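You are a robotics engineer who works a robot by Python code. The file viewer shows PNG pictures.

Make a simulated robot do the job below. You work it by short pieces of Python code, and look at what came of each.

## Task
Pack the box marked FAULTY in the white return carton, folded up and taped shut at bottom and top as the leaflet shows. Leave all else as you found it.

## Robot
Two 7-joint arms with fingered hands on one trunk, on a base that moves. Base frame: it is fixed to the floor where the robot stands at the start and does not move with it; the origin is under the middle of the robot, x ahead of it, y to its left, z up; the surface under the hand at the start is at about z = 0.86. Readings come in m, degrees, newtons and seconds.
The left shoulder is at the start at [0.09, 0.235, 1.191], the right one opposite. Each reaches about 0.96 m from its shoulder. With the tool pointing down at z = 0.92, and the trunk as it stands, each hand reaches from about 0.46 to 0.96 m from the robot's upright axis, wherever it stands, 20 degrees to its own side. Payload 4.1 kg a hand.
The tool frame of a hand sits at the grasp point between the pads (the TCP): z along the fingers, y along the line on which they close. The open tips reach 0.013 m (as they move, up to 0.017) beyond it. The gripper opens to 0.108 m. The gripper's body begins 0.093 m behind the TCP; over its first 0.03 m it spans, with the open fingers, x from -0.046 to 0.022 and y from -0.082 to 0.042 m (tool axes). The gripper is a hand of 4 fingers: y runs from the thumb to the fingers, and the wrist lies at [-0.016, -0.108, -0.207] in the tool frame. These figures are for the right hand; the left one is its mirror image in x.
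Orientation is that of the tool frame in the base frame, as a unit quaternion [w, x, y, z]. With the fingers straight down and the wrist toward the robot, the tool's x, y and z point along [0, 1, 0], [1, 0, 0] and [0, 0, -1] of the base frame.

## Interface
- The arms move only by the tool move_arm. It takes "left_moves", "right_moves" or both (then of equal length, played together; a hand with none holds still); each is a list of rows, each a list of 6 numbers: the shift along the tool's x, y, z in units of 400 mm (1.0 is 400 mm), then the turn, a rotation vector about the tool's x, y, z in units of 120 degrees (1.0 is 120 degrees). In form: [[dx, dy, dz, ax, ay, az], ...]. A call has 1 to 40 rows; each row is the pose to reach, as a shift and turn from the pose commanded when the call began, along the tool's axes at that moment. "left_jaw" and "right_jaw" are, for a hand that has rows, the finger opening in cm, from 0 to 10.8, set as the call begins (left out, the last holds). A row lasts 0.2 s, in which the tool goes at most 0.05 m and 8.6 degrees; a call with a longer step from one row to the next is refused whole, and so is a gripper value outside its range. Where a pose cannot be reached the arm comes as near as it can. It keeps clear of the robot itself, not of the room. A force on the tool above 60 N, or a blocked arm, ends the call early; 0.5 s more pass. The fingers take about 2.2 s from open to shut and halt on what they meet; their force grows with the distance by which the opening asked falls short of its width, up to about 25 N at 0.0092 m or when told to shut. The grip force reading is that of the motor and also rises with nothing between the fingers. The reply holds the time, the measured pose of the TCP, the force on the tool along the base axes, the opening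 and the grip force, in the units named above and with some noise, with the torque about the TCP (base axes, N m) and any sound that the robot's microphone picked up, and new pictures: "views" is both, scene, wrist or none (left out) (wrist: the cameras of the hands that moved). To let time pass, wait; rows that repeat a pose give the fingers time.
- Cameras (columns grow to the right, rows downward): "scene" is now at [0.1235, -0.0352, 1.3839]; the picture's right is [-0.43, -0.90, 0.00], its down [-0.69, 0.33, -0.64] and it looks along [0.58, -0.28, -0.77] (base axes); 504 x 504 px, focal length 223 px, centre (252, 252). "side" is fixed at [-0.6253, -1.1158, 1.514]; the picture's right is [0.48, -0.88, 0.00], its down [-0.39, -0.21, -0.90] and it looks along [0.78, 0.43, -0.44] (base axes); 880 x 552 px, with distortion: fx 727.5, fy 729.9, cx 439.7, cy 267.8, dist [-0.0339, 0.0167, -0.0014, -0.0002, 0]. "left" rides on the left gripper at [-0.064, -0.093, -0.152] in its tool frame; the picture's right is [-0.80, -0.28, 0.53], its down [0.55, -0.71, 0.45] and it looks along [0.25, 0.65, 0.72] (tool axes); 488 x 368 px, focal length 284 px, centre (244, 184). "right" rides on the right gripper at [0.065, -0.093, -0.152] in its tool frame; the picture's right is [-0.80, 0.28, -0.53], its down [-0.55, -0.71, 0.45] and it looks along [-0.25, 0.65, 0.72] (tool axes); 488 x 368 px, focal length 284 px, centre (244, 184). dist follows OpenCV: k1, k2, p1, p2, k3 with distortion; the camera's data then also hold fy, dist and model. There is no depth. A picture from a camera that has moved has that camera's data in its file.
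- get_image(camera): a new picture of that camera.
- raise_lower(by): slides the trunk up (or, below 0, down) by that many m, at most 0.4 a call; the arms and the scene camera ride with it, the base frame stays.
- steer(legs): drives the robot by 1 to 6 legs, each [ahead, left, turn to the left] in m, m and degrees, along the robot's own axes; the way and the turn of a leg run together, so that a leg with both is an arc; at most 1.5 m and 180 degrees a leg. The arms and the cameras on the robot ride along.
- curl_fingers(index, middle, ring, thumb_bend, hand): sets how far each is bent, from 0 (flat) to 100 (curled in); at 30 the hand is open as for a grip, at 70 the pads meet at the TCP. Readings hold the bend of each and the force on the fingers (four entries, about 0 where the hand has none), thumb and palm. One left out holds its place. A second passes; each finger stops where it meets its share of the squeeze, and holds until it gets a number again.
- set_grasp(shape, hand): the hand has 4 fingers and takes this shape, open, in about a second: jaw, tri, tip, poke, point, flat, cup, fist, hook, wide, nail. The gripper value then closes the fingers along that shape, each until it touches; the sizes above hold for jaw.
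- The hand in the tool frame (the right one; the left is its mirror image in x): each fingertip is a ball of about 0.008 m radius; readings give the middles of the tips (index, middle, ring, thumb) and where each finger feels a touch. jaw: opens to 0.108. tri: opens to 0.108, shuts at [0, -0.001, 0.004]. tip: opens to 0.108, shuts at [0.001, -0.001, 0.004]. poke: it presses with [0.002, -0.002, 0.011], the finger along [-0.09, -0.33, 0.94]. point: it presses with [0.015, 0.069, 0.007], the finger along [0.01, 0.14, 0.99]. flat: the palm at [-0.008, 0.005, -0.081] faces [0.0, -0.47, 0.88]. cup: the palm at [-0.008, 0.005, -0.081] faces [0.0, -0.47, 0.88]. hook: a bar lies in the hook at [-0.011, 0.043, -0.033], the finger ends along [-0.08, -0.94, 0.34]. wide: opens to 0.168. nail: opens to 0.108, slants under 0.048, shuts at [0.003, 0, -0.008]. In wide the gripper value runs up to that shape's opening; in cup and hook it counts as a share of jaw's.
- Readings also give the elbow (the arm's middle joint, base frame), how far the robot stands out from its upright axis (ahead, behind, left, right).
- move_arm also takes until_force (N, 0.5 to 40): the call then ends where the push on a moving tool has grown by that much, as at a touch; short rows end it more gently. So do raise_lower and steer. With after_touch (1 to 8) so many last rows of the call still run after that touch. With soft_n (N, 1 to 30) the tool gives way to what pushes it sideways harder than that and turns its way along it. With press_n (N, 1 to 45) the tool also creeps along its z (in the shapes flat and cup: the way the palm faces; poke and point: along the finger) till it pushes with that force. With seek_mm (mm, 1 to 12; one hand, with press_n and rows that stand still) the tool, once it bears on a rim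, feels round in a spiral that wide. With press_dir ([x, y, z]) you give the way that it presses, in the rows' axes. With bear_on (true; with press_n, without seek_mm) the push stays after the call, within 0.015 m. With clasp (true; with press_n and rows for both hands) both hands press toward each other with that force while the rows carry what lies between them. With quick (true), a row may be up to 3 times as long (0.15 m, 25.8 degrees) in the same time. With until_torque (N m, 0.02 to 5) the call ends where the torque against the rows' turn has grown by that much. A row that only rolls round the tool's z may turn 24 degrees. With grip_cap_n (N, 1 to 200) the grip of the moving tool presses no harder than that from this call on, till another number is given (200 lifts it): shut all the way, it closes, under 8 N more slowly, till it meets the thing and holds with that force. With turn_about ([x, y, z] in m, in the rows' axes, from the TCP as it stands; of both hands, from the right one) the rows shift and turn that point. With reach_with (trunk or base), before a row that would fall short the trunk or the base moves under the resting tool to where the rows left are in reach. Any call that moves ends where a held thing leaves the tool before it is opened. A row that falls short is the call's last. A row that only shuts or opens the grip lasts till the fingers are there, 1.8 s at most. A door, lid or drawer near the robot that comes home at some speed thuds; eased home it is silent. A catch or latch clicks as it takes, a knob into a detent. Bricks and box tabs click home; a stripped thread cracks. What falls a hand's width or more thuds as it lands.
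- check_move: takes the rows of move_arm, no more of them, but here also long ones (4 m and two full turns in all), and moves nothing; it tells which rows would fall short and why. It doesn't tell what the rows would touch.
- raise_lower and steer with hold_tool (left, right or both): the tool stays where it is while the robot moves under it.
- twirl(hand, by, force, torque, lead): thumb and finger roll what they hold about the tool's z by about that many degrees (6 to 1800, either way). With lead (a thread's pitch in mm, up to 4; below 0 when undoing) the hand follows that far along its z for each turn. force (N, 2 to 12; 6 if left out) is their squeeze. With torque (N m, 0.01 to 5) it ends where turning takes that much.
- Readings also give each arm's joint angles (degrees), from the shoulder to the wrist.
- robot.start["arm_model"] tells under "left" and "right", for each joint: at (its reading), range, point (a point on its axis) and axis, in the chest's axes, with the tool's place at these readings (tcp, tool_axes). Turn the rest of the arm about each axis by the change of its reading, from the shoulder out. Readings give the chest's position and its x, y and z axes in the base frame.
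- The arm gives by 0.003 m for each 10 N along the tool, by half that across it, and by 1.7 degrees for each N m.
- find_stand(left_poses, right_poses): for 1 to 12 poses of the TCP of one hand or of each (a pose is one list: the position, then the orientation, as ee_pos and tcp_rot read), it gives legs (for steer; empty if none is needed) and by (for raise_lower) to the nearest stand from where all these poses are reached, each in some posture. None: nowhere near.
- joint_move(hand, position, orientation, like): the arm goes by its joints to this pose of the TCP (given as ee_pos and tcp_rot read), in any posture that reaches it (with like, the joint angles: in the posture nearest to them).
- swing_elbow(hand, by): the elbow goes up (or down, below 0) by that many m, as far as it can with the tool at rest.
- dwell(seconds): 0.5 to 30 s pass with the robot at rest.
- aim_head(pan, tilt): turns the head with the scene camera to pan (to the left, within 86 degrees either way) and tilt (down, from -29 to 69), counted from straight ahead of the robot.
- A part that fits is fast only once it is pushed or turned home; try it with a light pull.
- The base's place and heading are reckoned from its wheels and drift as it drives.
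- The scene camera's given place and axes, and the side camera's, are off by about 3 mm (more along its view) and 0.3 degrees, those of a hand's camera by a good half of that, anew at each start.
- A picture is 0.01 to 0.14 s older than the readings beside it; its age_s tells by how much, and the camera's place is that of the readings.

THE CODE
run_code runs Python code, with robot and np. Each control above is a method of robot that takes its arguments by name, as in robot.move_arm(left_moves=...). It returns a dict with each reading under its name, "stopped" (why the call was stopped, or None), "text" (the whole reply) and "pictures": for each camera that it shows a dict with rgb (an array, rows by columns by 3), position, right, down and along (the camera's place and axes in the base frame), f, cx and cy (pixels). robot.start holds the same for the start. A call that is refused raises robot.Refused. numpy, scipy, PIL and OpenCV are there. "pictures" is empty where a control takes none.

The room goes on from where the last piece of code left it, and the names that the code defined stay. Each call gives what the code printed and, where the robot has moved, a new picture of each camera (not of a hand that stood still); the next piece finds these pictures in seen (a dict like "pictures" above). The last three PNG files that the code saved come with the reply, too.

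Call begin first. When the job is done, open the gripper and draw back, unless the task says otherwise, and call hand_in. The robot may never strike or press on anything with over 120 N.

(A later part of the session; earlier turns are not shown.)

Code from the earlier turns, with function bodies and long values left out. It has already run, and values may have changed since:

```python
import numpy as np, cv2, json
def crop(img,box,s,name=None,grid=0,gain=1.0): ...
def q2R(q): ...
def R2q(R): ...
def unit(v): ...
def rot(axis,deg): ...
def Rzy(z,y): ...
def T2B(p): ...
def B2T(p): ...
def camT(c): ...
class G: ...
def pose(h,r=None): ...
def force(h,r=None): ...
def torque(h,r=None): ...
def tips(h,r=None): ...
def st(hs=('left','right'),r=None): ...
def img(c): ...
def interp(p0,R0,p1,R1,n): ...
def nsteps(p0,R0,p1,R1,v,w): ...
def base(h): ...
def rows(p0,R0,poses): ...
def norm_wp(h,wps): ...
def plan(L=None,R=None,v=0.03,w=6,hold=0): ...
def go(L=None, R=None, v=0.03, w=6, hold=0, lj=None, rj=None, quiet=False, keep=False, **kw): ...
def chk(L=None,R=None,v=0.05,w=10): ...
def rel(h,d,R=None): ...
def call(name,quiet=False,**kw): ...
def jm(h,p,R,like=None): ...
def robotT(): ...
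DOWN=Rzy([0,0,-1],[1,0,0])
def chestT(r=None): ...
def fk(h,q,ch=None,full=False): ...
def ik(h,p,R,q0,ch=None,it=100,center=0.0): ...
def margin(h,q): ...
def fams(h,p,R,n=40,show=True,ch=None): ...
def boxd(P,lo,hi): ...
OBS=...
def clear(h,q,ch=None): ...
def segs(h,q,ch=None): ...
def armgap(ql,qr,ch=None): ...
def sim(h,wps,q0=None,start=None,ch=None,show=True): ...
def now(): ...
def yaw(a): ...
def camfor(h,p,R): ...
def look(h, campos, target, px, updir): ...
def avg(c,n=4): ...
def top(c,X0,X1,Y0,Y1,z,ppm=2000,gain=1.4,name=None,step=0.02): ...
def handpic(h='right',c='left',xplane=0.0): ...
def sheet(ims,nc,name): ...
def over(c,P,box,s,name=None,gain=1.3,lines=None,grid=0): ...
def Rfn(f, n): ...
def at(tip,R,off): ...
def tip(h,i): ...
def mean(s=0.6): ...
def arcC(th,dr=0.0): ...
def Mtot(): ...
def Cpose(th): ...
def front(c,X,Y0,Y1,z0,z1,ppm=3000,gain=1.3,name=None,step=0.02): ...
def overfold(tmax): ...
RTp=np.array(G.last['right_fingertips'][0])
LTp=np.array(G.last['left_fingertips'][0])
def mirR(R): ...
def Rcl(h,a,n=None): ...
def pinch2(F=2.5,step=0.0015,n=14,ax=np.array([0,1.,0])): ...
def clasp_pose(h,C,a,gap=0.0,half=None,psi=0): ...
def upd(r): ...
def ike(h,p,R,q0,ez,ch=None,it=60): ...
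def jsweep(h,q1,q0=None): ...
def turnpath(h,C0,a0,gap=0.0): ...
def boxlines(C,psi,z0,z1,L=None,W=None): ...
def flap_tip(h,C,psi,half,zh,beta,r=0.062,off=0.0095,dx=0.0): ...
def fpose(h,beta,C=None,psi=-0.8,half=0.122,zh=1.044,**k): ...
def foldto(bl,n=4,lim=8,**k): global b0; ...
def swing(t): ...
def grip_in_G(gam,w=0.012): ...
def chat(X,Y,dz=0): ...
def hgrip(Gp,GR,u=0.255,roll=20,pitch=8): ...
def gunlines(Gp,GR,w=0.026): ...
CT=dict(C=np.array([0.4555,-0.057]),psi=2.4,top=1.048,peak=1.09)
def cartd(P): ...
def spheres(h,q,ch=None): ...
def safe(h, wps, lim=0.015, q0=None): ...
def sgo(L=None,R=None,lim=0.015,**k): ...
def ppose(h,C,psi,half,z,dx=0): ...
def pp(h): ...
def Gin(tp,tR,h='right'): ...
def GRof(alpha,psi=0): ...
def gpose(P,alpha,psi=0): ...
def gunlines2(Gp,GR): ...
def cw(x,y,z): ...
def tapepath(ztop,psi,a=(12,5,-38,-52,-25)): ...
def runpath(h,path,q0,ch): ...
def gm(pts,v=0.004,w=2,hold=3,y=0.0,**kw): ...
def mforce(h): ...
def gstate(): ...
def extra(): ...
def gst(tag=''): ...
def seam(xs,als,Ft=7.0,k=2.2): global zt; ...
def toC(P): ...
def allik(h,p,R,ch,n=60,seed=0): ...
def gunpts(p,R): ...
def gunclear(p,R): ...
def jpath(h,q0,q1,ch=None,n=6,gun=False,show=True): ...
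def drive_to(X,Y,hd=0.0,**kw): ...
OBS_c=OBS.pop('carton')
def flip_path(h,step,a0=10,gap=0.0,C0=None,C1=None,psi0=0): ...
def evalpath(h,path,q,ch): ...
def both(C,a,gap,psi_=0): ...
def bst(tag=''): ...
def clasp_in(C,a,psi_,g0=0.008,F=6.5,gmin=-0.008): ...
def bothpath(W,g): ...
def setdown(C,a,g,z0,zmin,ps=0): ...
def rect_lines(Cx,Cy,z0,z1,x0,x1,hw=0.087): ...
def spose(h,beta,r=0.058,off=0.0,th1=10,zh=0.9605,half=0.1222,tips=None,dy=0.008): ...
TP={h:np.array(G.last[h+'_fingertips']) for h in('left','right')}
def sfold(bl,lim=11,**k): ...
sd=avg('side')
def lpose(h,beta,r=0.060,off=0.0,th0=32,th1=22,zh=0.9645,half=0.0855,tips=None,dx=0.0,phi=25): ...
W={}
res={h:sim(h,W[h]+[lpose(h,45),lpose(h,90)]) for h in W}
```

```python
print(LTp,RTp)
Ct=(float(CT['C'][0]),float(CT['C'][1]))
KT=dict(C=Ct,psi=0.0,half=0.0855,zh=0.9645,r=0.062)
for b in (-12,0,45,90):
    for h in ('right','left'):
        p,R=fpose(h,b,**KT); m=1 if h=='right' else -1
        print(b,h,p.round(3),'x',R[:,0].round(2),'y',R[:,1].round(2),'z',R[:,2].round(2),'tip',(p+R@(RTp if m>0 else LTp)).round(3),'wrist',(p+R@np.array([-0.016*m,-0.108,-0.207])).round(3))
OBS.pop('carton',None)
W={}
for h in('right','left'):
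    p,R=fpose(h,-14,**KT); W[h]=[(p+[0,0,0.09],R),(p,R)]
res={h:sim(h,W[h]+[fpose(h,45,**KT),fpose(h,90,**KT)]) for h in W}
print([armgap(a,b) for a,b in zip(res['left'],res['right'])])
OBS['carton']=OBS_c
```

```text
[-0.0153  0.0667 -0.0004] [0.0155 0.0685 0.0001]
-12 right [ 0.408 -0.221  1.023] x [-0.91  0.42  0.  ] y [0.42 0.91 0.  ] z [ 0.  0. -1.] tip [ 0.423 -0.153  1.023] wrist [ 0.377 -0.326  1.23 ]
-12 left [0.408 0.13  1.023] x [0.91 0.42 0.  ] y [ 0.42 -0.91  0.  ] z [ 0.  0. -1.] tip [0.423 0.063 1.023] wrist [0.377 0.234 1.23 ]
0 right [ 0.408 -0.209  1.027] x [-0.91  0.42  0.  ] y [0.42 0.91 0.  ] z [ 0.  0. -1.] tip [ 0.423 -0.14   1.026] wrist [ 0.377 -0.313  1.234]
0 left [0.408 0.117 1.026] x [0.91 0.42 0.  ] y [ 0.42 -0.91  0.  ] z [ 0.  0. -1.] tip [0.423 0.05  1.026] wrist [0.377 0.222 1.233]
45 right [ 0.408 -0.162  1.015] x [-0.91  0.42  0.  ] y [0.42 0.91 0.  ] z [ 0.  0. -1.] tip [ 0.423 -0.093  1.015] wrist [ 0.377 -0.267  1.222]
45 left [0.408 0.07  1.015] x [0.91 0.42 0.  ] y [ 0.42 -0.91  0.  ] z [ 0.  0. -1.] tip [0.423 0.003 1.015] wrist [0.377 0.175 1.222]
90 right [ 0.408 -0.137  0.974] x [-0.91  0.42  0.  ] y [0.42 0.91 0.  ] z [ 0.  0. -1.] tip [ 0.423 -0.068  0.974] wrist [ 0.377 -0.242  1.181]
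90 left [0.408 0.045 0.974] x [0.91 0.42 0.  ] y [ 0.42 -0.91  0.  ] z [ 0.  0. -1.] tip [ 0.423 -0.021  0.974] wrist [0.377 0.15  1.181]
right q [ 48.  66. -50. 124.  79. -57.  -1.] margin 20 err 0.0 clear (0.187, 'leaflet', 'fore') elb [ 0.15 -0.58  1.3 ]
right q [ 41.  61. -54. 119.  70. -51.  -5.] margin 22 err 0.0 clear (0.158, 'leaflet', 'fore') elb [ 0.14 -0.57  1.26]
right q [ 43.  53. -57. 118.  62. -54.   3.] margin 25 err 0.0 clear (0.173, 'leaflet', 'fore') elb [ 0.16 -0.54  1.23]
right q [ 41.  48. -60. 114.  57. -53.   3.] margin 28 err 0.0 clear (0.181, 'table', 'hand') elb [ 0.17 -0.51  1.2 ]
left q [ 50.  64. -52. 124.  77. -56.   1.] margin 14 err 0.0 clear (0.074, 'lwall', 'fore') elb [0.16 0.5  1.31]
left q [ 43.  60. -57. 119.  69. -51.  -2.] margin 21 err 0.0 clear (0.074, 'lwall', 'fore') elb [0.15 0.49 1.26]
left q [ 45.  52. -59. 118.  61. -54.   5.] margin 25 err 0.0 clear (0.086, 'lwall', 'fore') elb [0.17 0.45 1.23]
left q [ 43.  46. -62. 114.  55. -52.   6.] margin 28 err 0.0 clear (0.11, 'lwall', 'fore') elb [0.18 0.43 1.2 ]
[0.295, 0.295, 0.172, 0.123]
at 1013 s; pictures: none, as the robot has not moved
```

```python
go(L=[rel('left',[0.01,0.02,0.03]),W['left'][0]],R=[rel('right',[-0.01,-0.02,0.03]),W['right'][0]],v=0.02,w=5,quiet=True); now()
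for h in('left','right'): call('set_grasp',quiet=True,shape='point',hand=h)
print(G.last['left_fingertips'],G.last['right_fingertips'])
go(L=W['left'][1],R=W['right'][1],v=0.008,until_force=2.5,keep=True,hold=2); now()
print(tips('left')[0],tips('right')[0])
sc=avg('scene'); top(sc,0.25,0.60,-0.20,0.12,1.049,ppm=2500,name='/tmp/top1.png');
```

```text
clear [('left', (0.076, 'lwall', 'fore')), ('right', (0.157, 'carton', 'hand'))] gap 0.296
[[-0.0152, 0.0677, -0.0001], [0.0113, -0.0071, -0.0609], [0.0267, -0.0112, -0.0678], [-0.0105, 0.034, -0.0295]] [[0.0154, 0.0721, -0.0012], [-0.0099, -0.0089, -0.0568], [-0.0273, -0.0117, -0.0623], [0.0118, 0.0444, -0.0232]]
t 1024.6 stopped: None
  left p [0.4063 0.1335 1.0228] z [ 0.  0. -1.] y [ 0.42 -0.91  0.  ] F [0.7 0.4 0.8] Tq [-0.02 -0.01  0.02] open 0.104 grip 0.2 ff [0.0, 0.1, 0.0, 0.0, 0.1, 0.0]
     q [42.4, 59.8, -56.5, 119.2, 68.3, -50.6, -2.3] elbow [0.139 0.489 1.256]
  right p [ 0.4114 -0.2244  1.0222] z [ 0.  0. -1.] y [0.42 0.91 0.  ] F [-0.7  0.  -0.3] Tq [-0.04 -0.01  0.04] open 0.0002 grip 0.1 ff [0.0, 0.0, 0.1, 0.1, 0.0, 0.1]
     q [39.7, 59.7, -52.3, 118.4, 70.0, -52.6, -5.3] elbow [ 0.133 -0.572  1.251]
  | left joints allow a turn about the tool's z of: [190.0, -100.0]
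  | right joints allow a turn about the tool's z of: [100.0, -190.0]
  err left [-0.0022  0.0018  0.0008] 0.3
  err right [ 0.0035 -0.001  -0.0003] 0.1
clear [('left', (0.078, 'lwall', 'fore')), ('right', (0.086, 'carton', 'hand'))] gap 0.296
[0.4209 0.0656 1.0229] [ 0.427 -0.156  1.022]
at 1025 s; pictures: scene, right, left, side, top1.png
```

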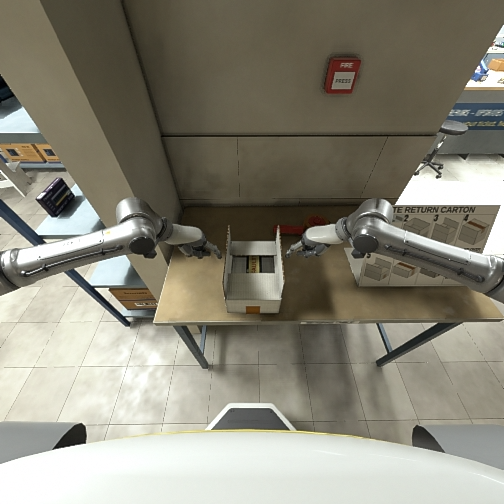

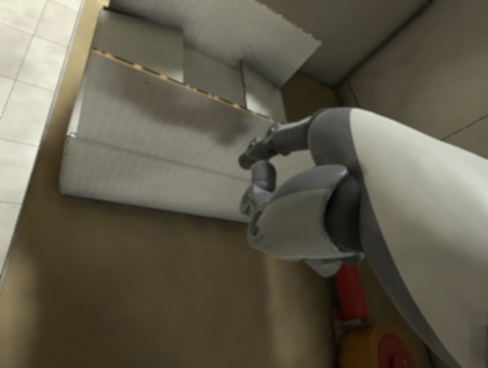

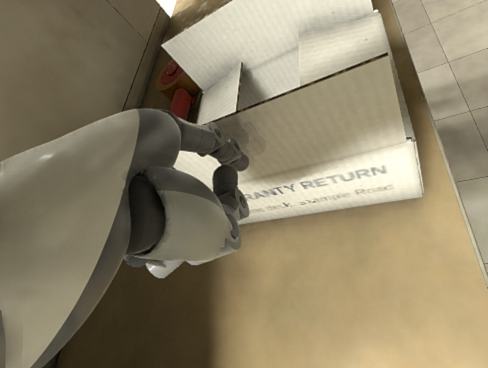

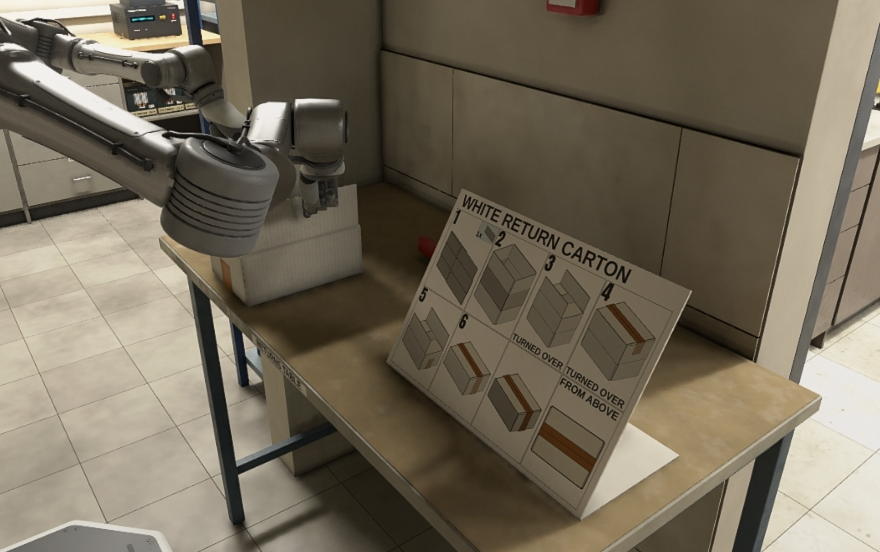

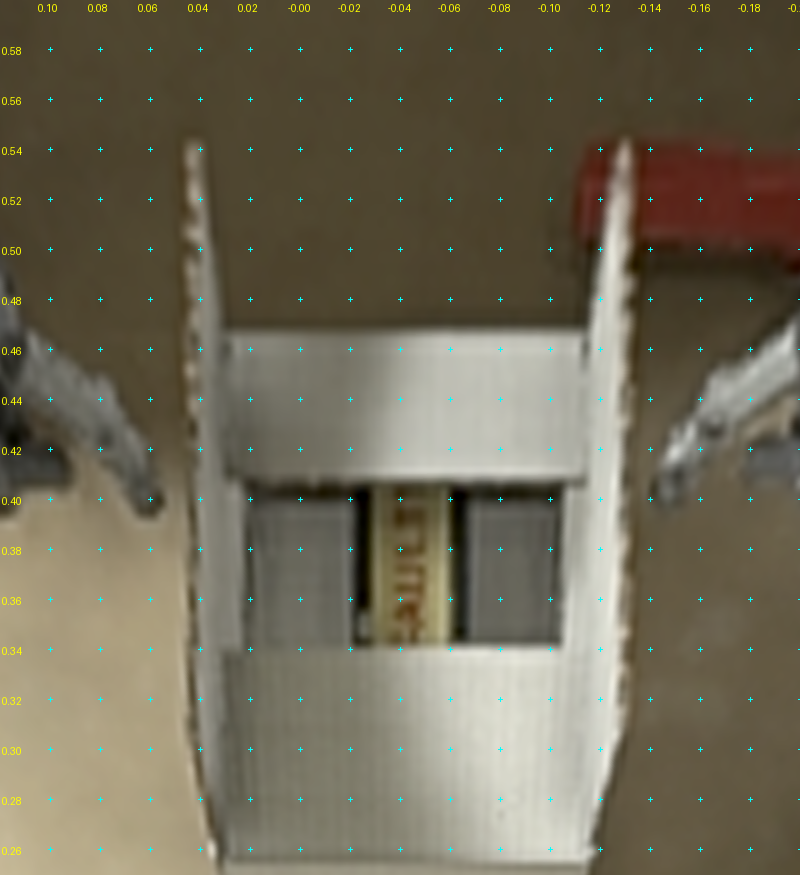

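```python
KT['C']=(0.4228,-0.0442)
def lfold(bl,lim=11):
    for b in bl:
        go(L=fpose('left',b,**KT),R=fpose('right',b,**KT),v=0.003,w=2,keep=True,hold=3,quiet=True)
        fl,fr=mforce('left'),mforce('right')
        print(b,'L',fl.round(1),tips('left')[0].round(3),'R',fr.round(1),tips('right')[0].round(3),G.last['stopped'] or '',extra() or '')
        if max(np.linalg.norm(fl),np.linalg.norm(fr))>lim or G.last['stopped']: return False
    return True
lfold([-4,2,8,14,20,26,32,38,45])
sc=avg('scene'); crop(sc['rgb'],(190,200,320,330),7,name='/tmp/c.png',gain=1.2);
```

```text
-4 L [ 0.1 -0.1  0.1] [0.422 0.054 1.025] R [ 0.1 -0.1 -0.2] [ 0.426 -0.143  1.024]  
2 L [-0.6  1.4  0.8] [0.422 0.048 1.026] R [-0.1 -1.1 -0.4] [ 0.426 -0.139  1.027]  
8 L [ 0.1  3.3 -1.2] [0.422 0.044 1.026] R [ 0.6 -2.8  0.6] [ 0.427 -0.135  1.027]  
14 L [1.  9.3 2.8] [0.42  0.043 1.025] R [ 0.4 -8.9  2. ] [ 0.425 -0.129  1.026]  
20 L [-0.8 20.7  6.5] [0.421 0.043 1.024] R [ -0.1 -19.3   5.6] [ 0.426 -0.13   1.025]
at 1032 s; pictures: scene, right, left, side, c.png
```

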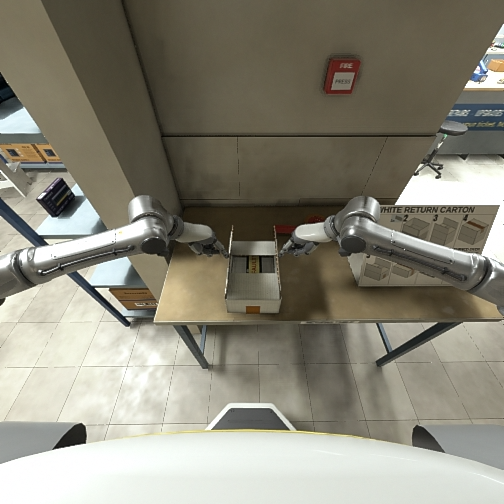

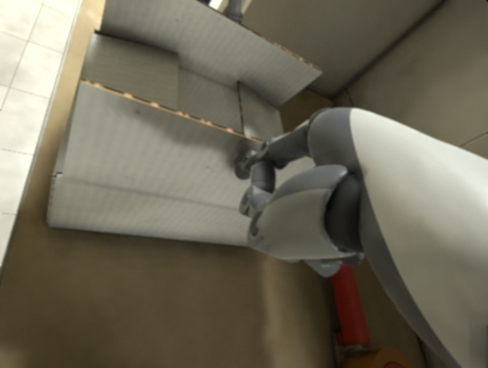

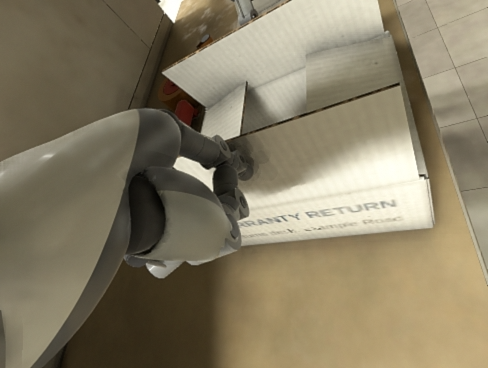

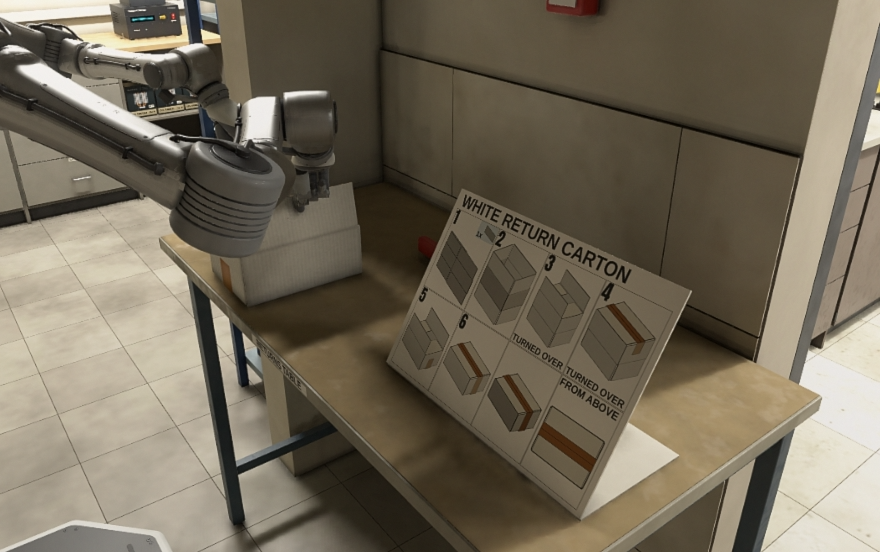

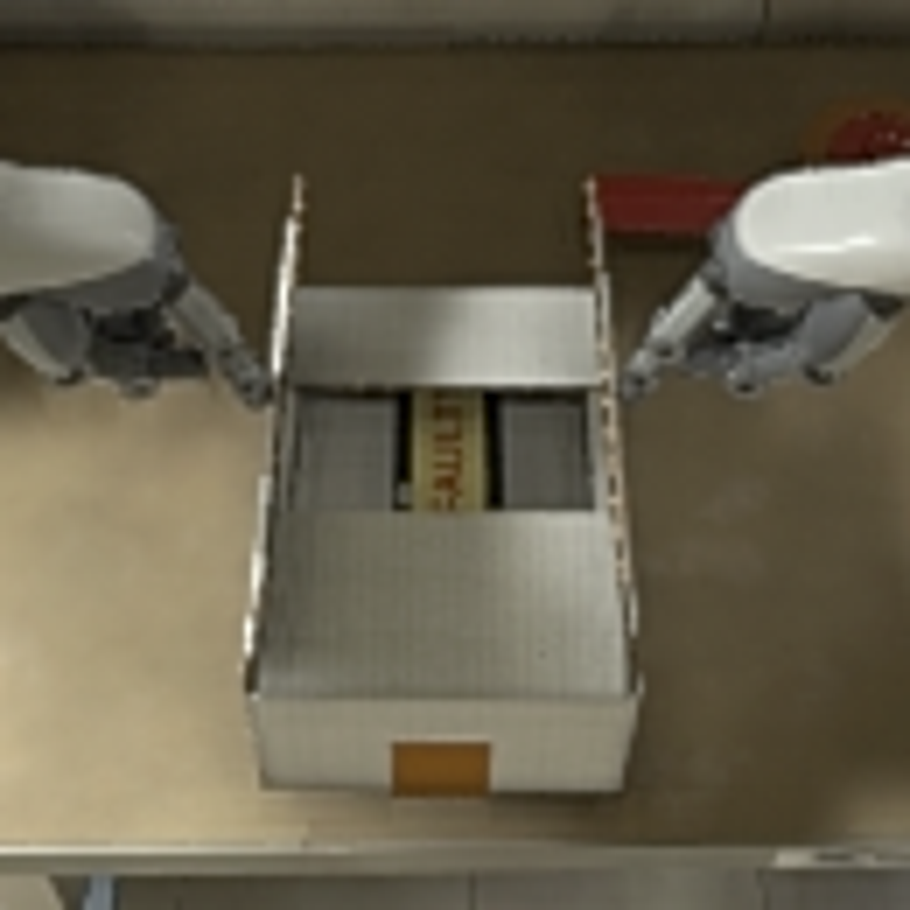

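```python
lfold([8,0,-12],lim=30)
go(L=rel('left',[0,0.005,0.09]),v=0.02,quiet=True)
call('set_grasp',quiet=True,shape='jaw',hand='left')
go(L=rel('left',[0,0,0]),lj=10.4,hold=4,quiet=True); print(G.last['left_fingertips'])
Rh=yaw(-8)@DOWN
wl=[(cw(0.0,0.06,1.10),yaw(-30)@DOWN),(cw(0.0,0.018,1.085),Rh)]
OBS.pop('carton',None)
qs=sim('left',wl+[(cw(0,0.018,0.968),Rh)])
qr=sim('right',[fpose('right',0,**KT),fpose('right',60,**KT)])
print([armgap(q,G.last['right_joint angles']) for q in qs],armgap(qs[-1],qr[-1]))
OBS['carton']=OBS_c
sd=avg('side'); sc=avg('scene'); top(sc,0.25,0.60,-0.20,0.12,1.049,ppm=2500,name='/tmp/top1.png');
```

```text
8 L [ 0.1  9.9 -1.5] [0.425 0.036 1.028] R [ -0.9 -10.6  -1.4] [ 0.426 -0.135  1.029]  
0 L [0.4 1.  0.7] [0.422 0.048 1.027] R [ 0.8 -2.2  0.2] [ 0.426 -0.136  1.028]  
-12 L [ 0.4 -0.3 -0.2] [0.423 0.063 1.022] R [-0.  -0.1 -0.3] [ 0.426 -0.152  1.022]  
[[-0.0087, 0.0566, 0.0049], [0.0102, 0.0599, 0.0035], [0.0276, 0.0612, 0.0008], [0.0066, -0.0599, 0.0018]]
left q [ 53.  43. -61. 124.  38. -77.  56.] margin 18 err 0.0 clear (0.093, 'lwall', 'fore') elb [0.22 0.4  1.23]
left q [ 55.  32. -66. 120.  27. -94.  79.] margin 20 err 0.0 clear (0.174, 'lwall', 'fore') elb [0.25 0.33 1.21]
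left q [ 48.  30. -75. 110.  16. -81.  81.] margin 25 err 0.0 clear (0.175, 'table', 'hand') elb [0.21 0.33 1.16]
right q [ 41.  58. -53. 119.  69. -54.  -3.] margin 25 err 0.0 clear (0.168, 'leaflet', 'fore') elb [ 0.14 -0.56  1.24]
right q [ 42.  50. -56. 117.  60. -55.   3.] margin 26 err 0.0 clear (0.18, 'leaflet', 'fore') elb [ 0.16 -0.52  1.21]
[0.191, 0.148, 0.112] 0.063
at 1042 s; pictures: scene, right, left, side, top1.png
```

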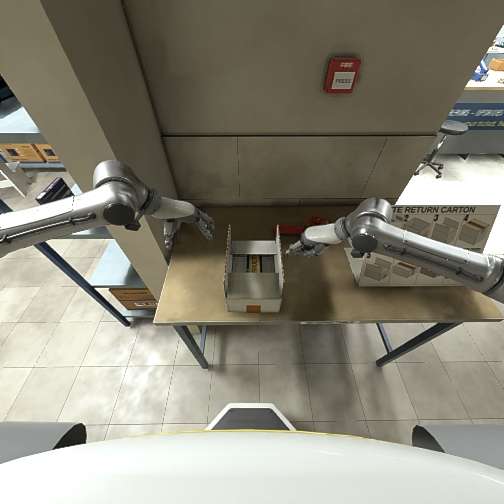

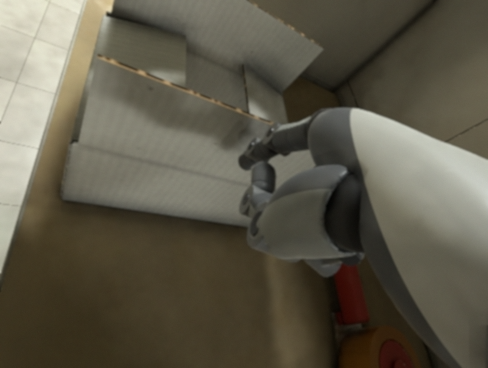

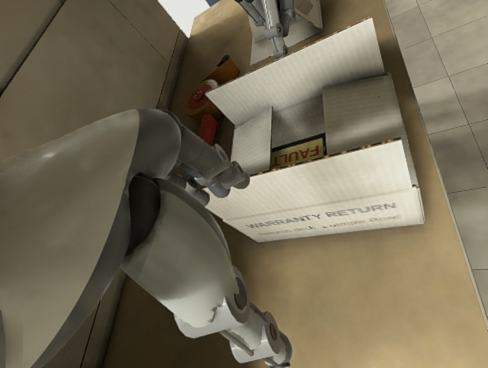

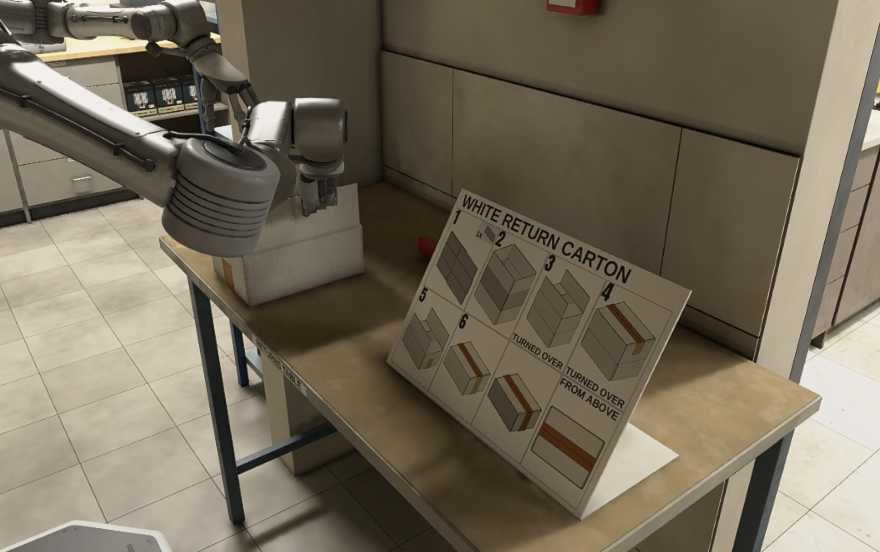

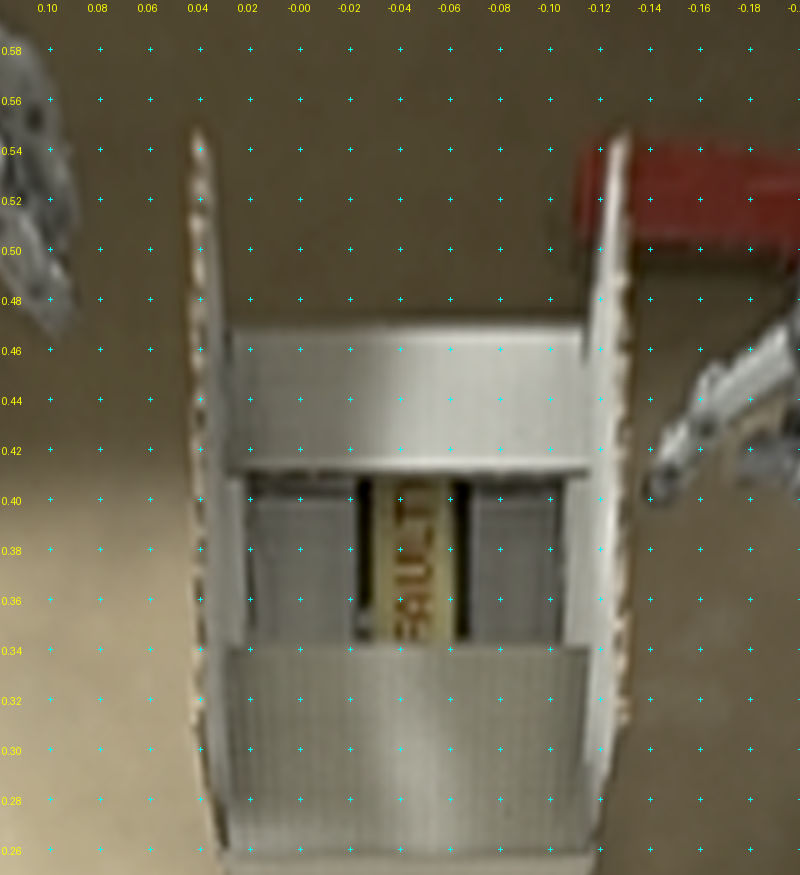

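```python
CT['C']=np.array([0.4253,-0.0447]); KT['C']=(0.4253,-0.0447)
wl=[(cw(0.0,0.06,1.10),yaw(-30)@DOWN),(cw(0.0,0.018,1.085),Rh)]
go(L=wl,v=0.015,w=4,keep=True,quiet=True); now()
go(L=(cw(0,0.018,1.005),Rh),v=0.006,keep=True,quiet=True,until_force=3,hold=3); print(G.last['stopped'],mforce('left'))
if not G.last['stopped']:
    for z in (0.992,0.982,0.975,0.971,0.968,0.966,0.964,0.962,0.960):
        go(L=(cw(0,0.018,z),Rh),v=0.003,keep=True,quiet=True,hold=3); F=mforce('left'); print(z,F.round(1),G.last['left_finger forces'],tips('left')[:,2].round(4))
        if F[2]>11: break
```

```text
clear [('left', (0.102, 'carton', 'hand')), ('right', (0.086, 'carton', 'hand'))] gap 0.151
None [-0.1413  0.0461  0.27  ]
0.992 [ 0.5  0.2 -0.1] [0.1, 0.1, 0.0, 0.1, 0.0, 0.0] [0.9865 0.9873 0.99   0.9892]
0.982 [ 0.1 -0.1  1.8] [0.1, 0.8, 0.1, 0.0, 0.8, 0.0] [0.9754 0.9772 0.9799 0.9789]
0.975 [-0.6  0.1  3. ] [0.0, 1.6, 0.0, 0.0, 1.3, 0.0] [0.9691 0.9709 0.9736 0.9708]
0.971 [-0.3  0.5  3.1] [0.0, 1.2, 0.0, 0.0, 1.6, 0.0] [0.9647 0.9664 0.9691 0.9664]
0.968 [-0.3  0.   3.9] [0.0, 2.1, 0.0, 0.1, 2.0, 0.0] [0.9622 0.9626 0.9666 0.9637]
0.966 [-0.5  0.9  3.9] [0.1, 2.2, 0.0, 0.1, 2.1, 0.0] [0.9601 0.9613 0.9645 0.9618]
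0.964 [-0.9  1.3  6.7] [0.0, 4.6, 0.0, 0.0, 2.1, 0.0] [0.9604 0.962  0.9649 0.9615]
0.962 [-1.6 -0.1  9.4] [0.0, 7.8, 0.0, 0.0, 2.2, 0.1] [0.9604 0.962  0.9648 0.9605]
0.96 [-1.9  1.  13.1] [0.0, 10.8, 0.0, 0.0, 2.5, 0.0] [0.9609 0.9623 0.9654 0.9611]
at 1061 s; pictures: scene, left, side
```

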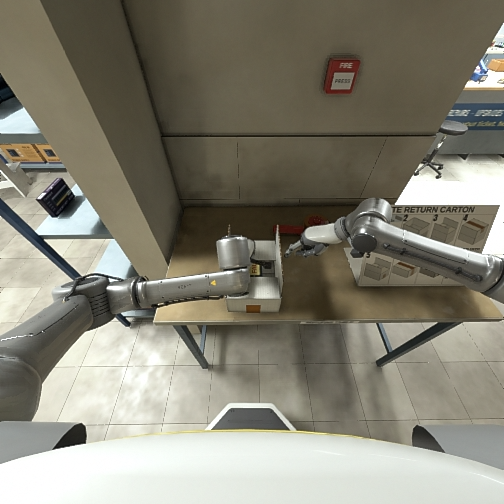

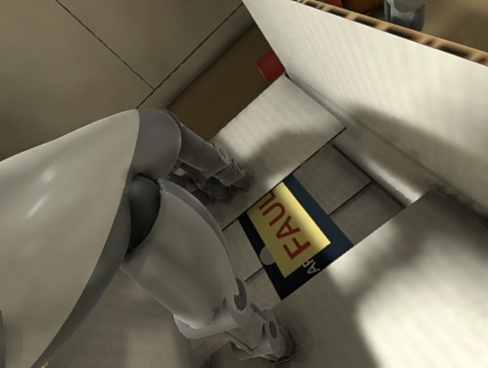

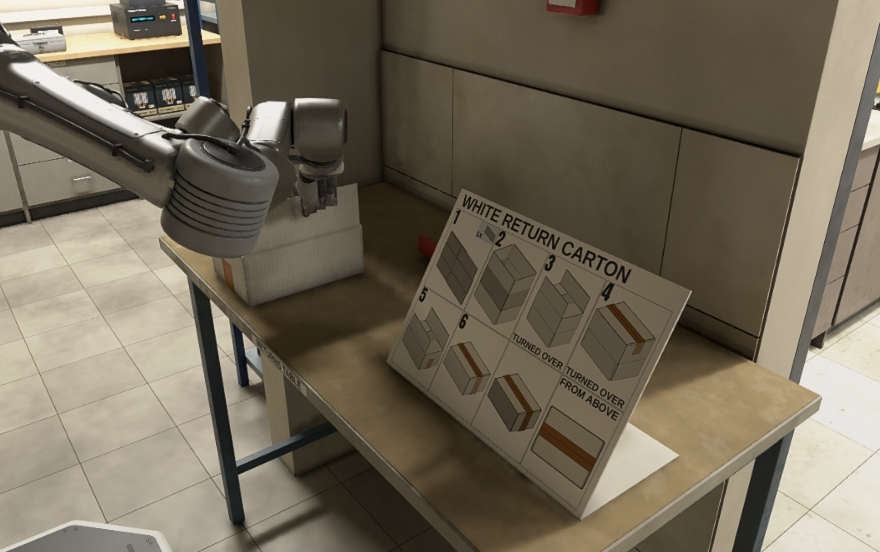

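```python
def ofold(h,bl,lim=11):
    for b in bl:
        go(**{'L' if h=='left' else 'R':fpose(h,b,**KT)},v=0.003,w=2,keep=True,hold=3,quiet=True)
        fl,fr=mforce('left'),mforce('right')
        print(b,'L',fl.round(1),'R',fr.round(1),tips(h)[0].round(3),G.last['stopped'] or '',extra() or '')
        if np.linalg.norm(mforce(h))>lim or G.last['stopped']: return False
    return True
ofold('right',[0,6,11,16,21,27,34,42,50,55]); now()
```

```text
0 L [-2.5  0.9 12.7] R [ 0.3 -0.1 -0. ] [ 0.426 -0.14   1.028]  
6 L [-3.2  1.8 13.8] R [-0.7 -2.4 -0.3] [ 0.427 -0.135  1.027]  
11 L [-2.9  1.8 13.9] R [-0.4 -3.9 -0.4] [ 0.428 -0.131  1.027]  
16 L [-2.2  1.7 13.8] R [-0.9 -5.9 -0.8] [ 0.427 -0.125  1.026]  
21 L [-2.8  1.5 14.5] R [ 0.6 -5.7  0.9] [ 0.428 -0.116  1.029]  
27 L [-1.8  0.9 13.4] R [ 0.5 -5.5  2.6] [ 0.429 -0.113  1.026]  
34 L [-2.1  1.4 13.8] R [ 0.  -5.4  2.4] [ 0.428 -0.105  1.023]  
42 L [-2.   1.1 14. ] R [-0.5 -6.   1.8] [ 0.429 -0.099  1.017]  
50 L [-2.1  0.8 14.2] R [ 0.7 -3.7  3. ] [ 0.43  -0.085  1.014]  
55 L [-2.1  0.3 14. ] R [ 0.7 -1.6  4.1] [ 0.429 -0.086  1.012]  
clear [('left', (-0.017, 'carton', 'hand')), ('right', (0.033, 'carton', 'hand'))] gap 0.068
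at 1077 s; pictures: scene, right, side
```

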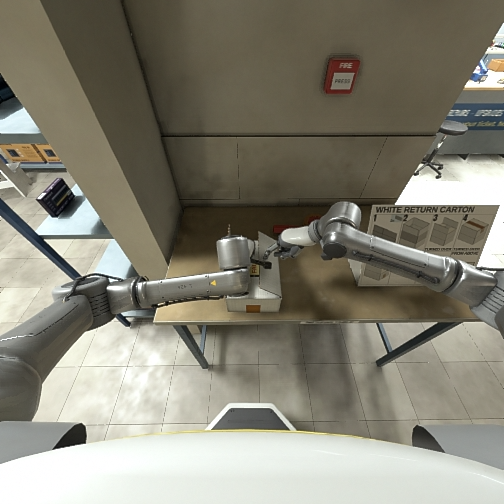

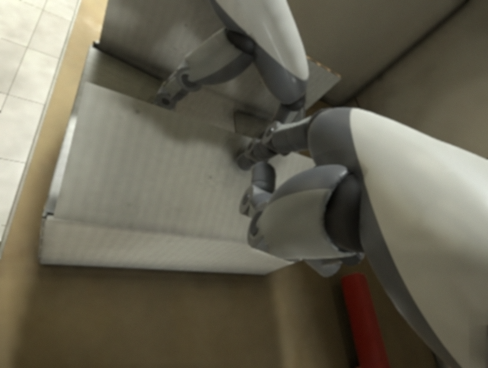

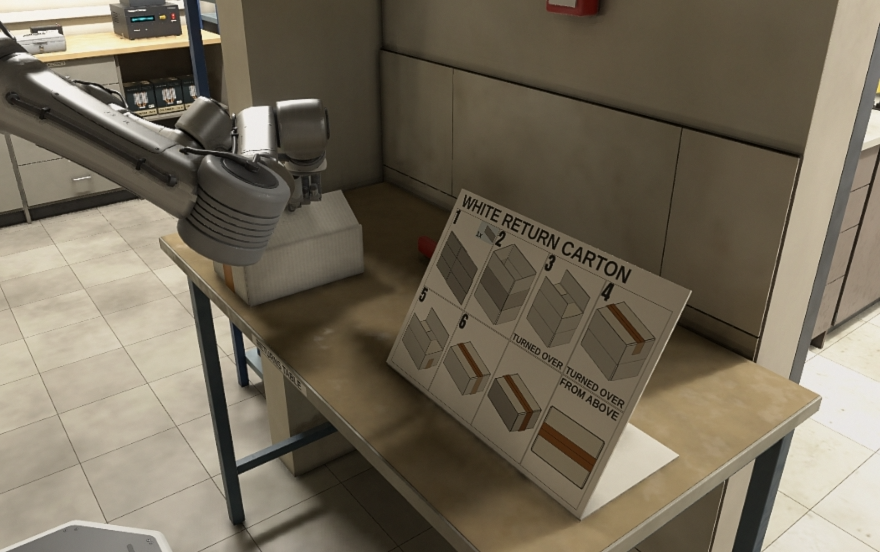

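```python
go(L=[(cw(0,0.018,0.975),Rh),(cw(0,0.022,1.0),Rh),(cw(0,0.022,1.085),Rh)],v=0.006,keep=True,quiet=True); print(mforce('left'),mforce('right'),G.last['stopped'])
pL,RL_=fpose('left',-14,**KT)
go(L=[(cw(0.0,0.07,1.10),yaw(-35)@DOWN),(pL+[0,0,0.09],RL_)],v=0.02,w=5,quiet=True); now()
call('set_grasp',quiet=True,shape='point',hand='left')
ofold('right',[62,70,78,84,88,90,92],lim=9.5)
sc=avg('scene'); crop(sc['rgb'],(190,200,320,330),7,name='/tmp/c.png',gain=1.2);
```

```text
[-0.1732  0.1414 -0.2   ] [-1.5742 -2.352   2.7   ] None
clear [('left', (0.076, 'lwall', 'fore')), ('right', (0.031, 'carton', 'hand'))] gap 0.245
62 L [-0.   0.1  0.4] R [ 0.1 -3.1  2.5] [ 0.428 -0.081  1.006]  
70 L [-0.2  0.4  0.1] R [-0.5 -3.3  3.2] [ 0.43  -0.075  0.996]  
78 L [ 0.   0.1 -0.2] R [-0.5 -2.5  3.7] [ 0.429 -0.071  0.989]  
84 L [ 0.4 -0.3 -0.5] R [-0.  -1.9  3.3] [ 0.429 -0.068  0.982]  
88 L [-0.2  0.2 -0.1] R [ 0.3 -2.1  3.7] [ 0.429 -0.068  0.978]  
90 L [-0.2  0.2  0.1] R [ 0.  -1.3  3.4] [ 0.428 -0.068  0.977]  
92 L [-0.2  0.1 -0.2] R [ 0.6 -1.7  3.1] [ 0.428 -0.067  0.973]
at 1095 s; pictures: scene, right, left, side, c.png
```

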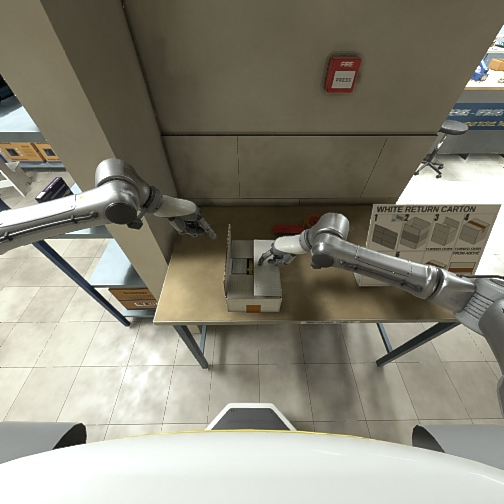

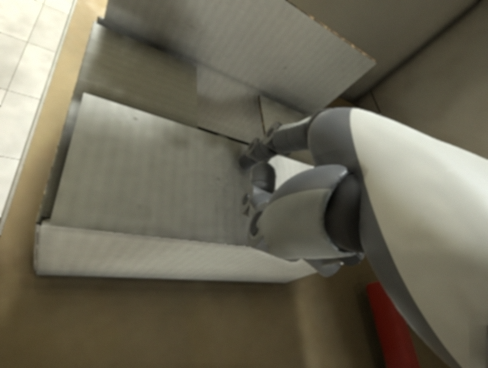

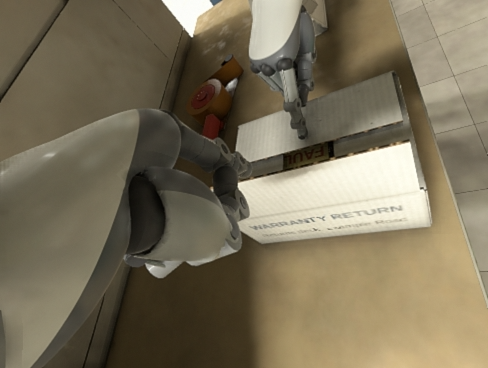

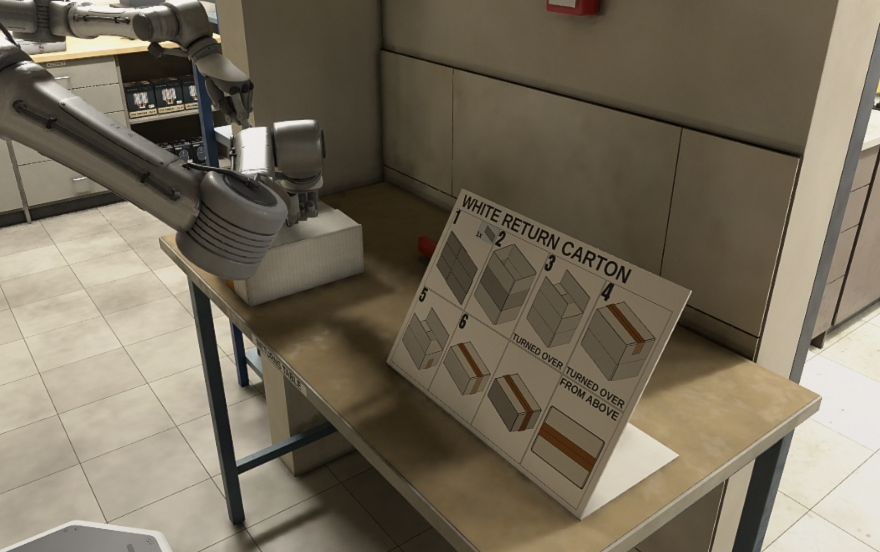

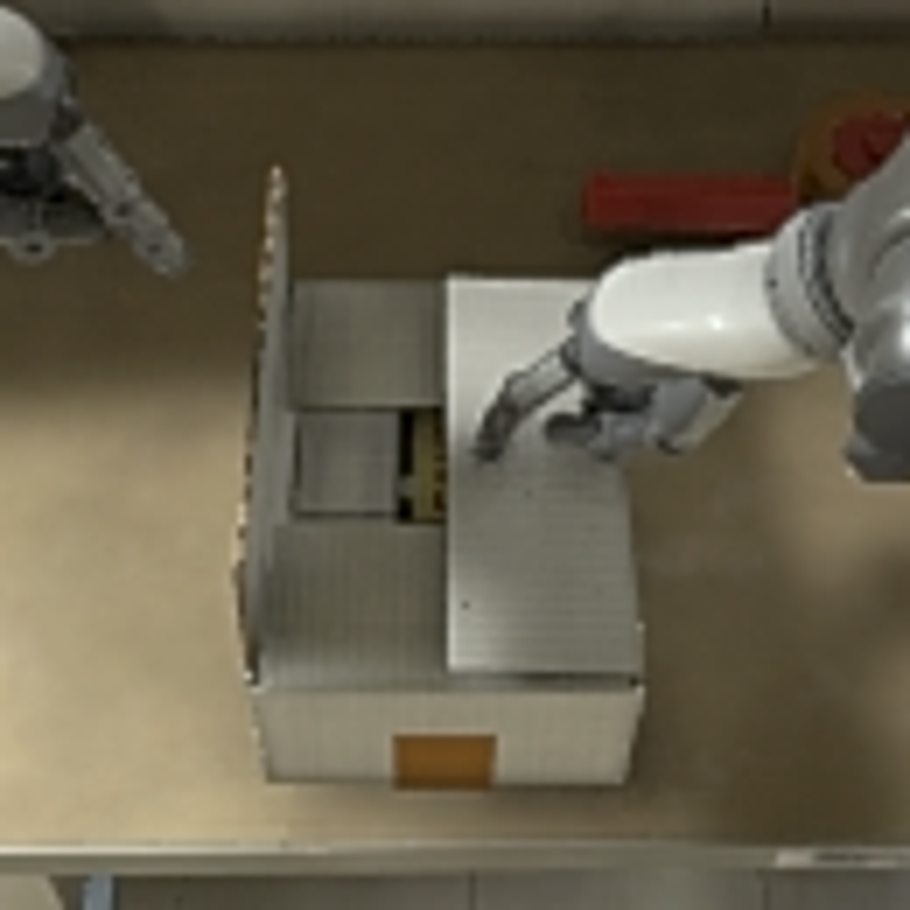

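```python
for i in range(8):
    go(R=rel('right',[0,0,-0.0015]),keep=True,hold=3,quiet=True); F=mforce('right'); print(F.round(1),tips('right')[0].round(4))
    if F[2]>9: break
CT['C']=np.array([0.428,-0.0455]); KT['C']=(0.428,-0.0455)
pL,RL_=fpose('left',-14,**KT)
go(L=[(pL+[0,0,0.07],RL_),(pL,RL_)],v=0.008,until_force=2.5,keep=True,quiet=True,hold=2); print(G.last['stopped'])
if not G.last['stopped']: ofold('left',[0,6,11,16,21,27,34,42,50,60,70,80,86,90,93,96],lim=9.5)
now()
```

```text
[ 0.2 -1.1  3.3] [ 0.4279 -0.0656  0.9724]
[ 0.  -1.   3.5] [ 0.4299 -0.0661  0.9703]
[ 0.5 -1.2  4.2] [ 0.4291 -0.0656  0.9693]
[-0.4 -2.   6. ] [ 0.429  -0.0669  0.9693]
[ 0.2 -2.3  8.1] [ 0.4285 -0.0661  0.9687]
[-0.2 -2.   9.3] [ 0.4275 -0.066   0.9692]
None
0 L [ 0.  -0.2 -0.2] R [-0.1 -1.3  9.8] [0.426 0.053 1.021]  
6 L [ 0.2  2.6 -0.7] R [ 0.5 -1.6 10.2] [0.429 0.045 1.027]  
11 L [-0.6  4.3  2.4] R [ 1.1 -1.3  9.5] [0.43  0.037 1.025]  
16 L [-0.6  5.8  0.8] R [ 1.1 -2.3  9.6] [0.426 0.035 1.024]  
21 L [-0.3  6.8  1. ] R [ 0.8 -2.9 10.6] [0.429 0.029 1.023]  
27 L [-1.5  7.3  0.7] R [ 0.5 -1.9  9.7] [0.428 0.024 1.021]  
34 L [-0.6  7.1  1.4] R [ 0.5 -2.9 10.6] [0.429 0.015 1.019]  
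42 L [-0.   4.9  2.2] R [ 0.5 -1.2  9. ] [0.431 0.006 1.018]  
50 L [0.9 3.3 3.7] R [ 0.6 -1.  10. ] [ 0.431 -0.002  1.012]  
60 L [0.8 3.3 4.1] R [ 0.2 -0.3  9.1] [ 0.429 -0.009  1.002]  
70 L [0.3 3.5 3.8] R [ 0.5 -0.3  9.9] [ 0.43  -0.016  0.994]  
80 L [0.9 2.2 3.9] R [0.4 0.2 9.5] [ 0.429 -0.021  0.985]  
86 L [0.4 2.  3.8] R [0.4 0.1 9.4] [ 0.429 -0.021  0.977]  
90 L [0.2 1.6 3.8] R [ 0.8 -0.3  9.7] [ 0.429 -0.022  0.975]  
93 L [-0.1  1.1  3.3] R [0.1 0.3 9.5] [ 0.429 -0.024  0.97 ]  
96 L [-0.3  1.6  5.5] R [0.4 0.6 9.2] [ 0.429 -0.024  0.969]  
clear [('left', (-0.012, 'carton', 'hand')), ('right', (-0.014, 'carton', 'hand'))] gap 0.12
at 1131 s; pictures: scene, right, left, side
```

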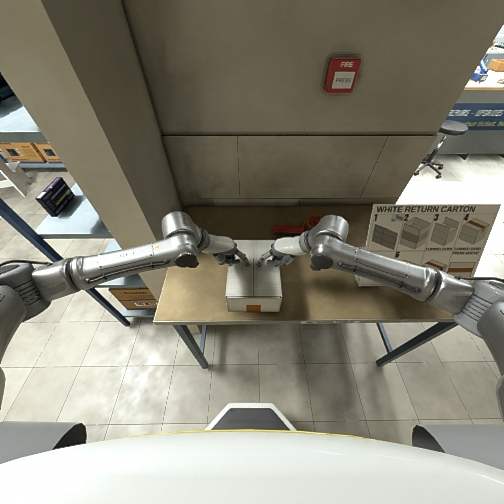

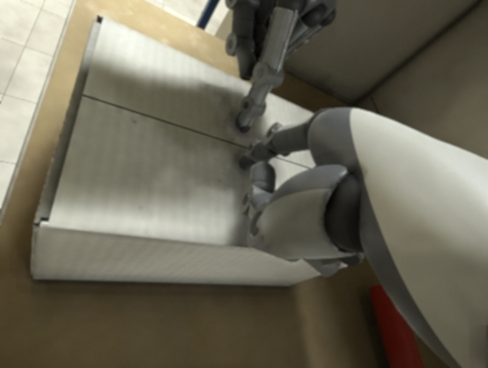

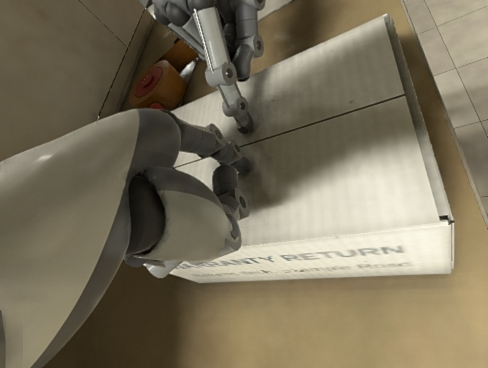

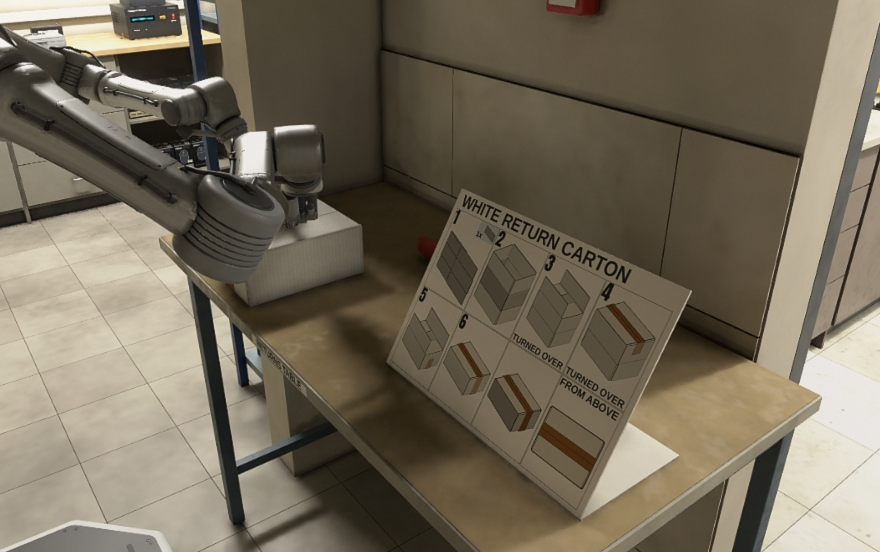

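```python
rc=avg('right'); lc=avg('left'); sc=avg('scene')
a=crop(rc['rgb'],(10,0,130,240),4,grid=10,gain=1.3); b=crop(lc['rgb'],(360,0,480,240),4,grid=10,gain=1.1)
sheet([a,b],2,'/tmp/s.png')
front(lc,0.304,-0.15,0.06,0.92,0.99,ppm=4500,name='/tmp/t1.png');
front(rc,0.304,-0.15,0.06,0.92,0.99,ppm=4500,name='/tmp/t2.png');
print(lc['position'],rc['position'])
```

```text
[0.3172 0.1018 1.1215] [ 0.3168 -0.1943  1.1165]
at 1131 s; pictures: s.png, t1.png, t2.png
```

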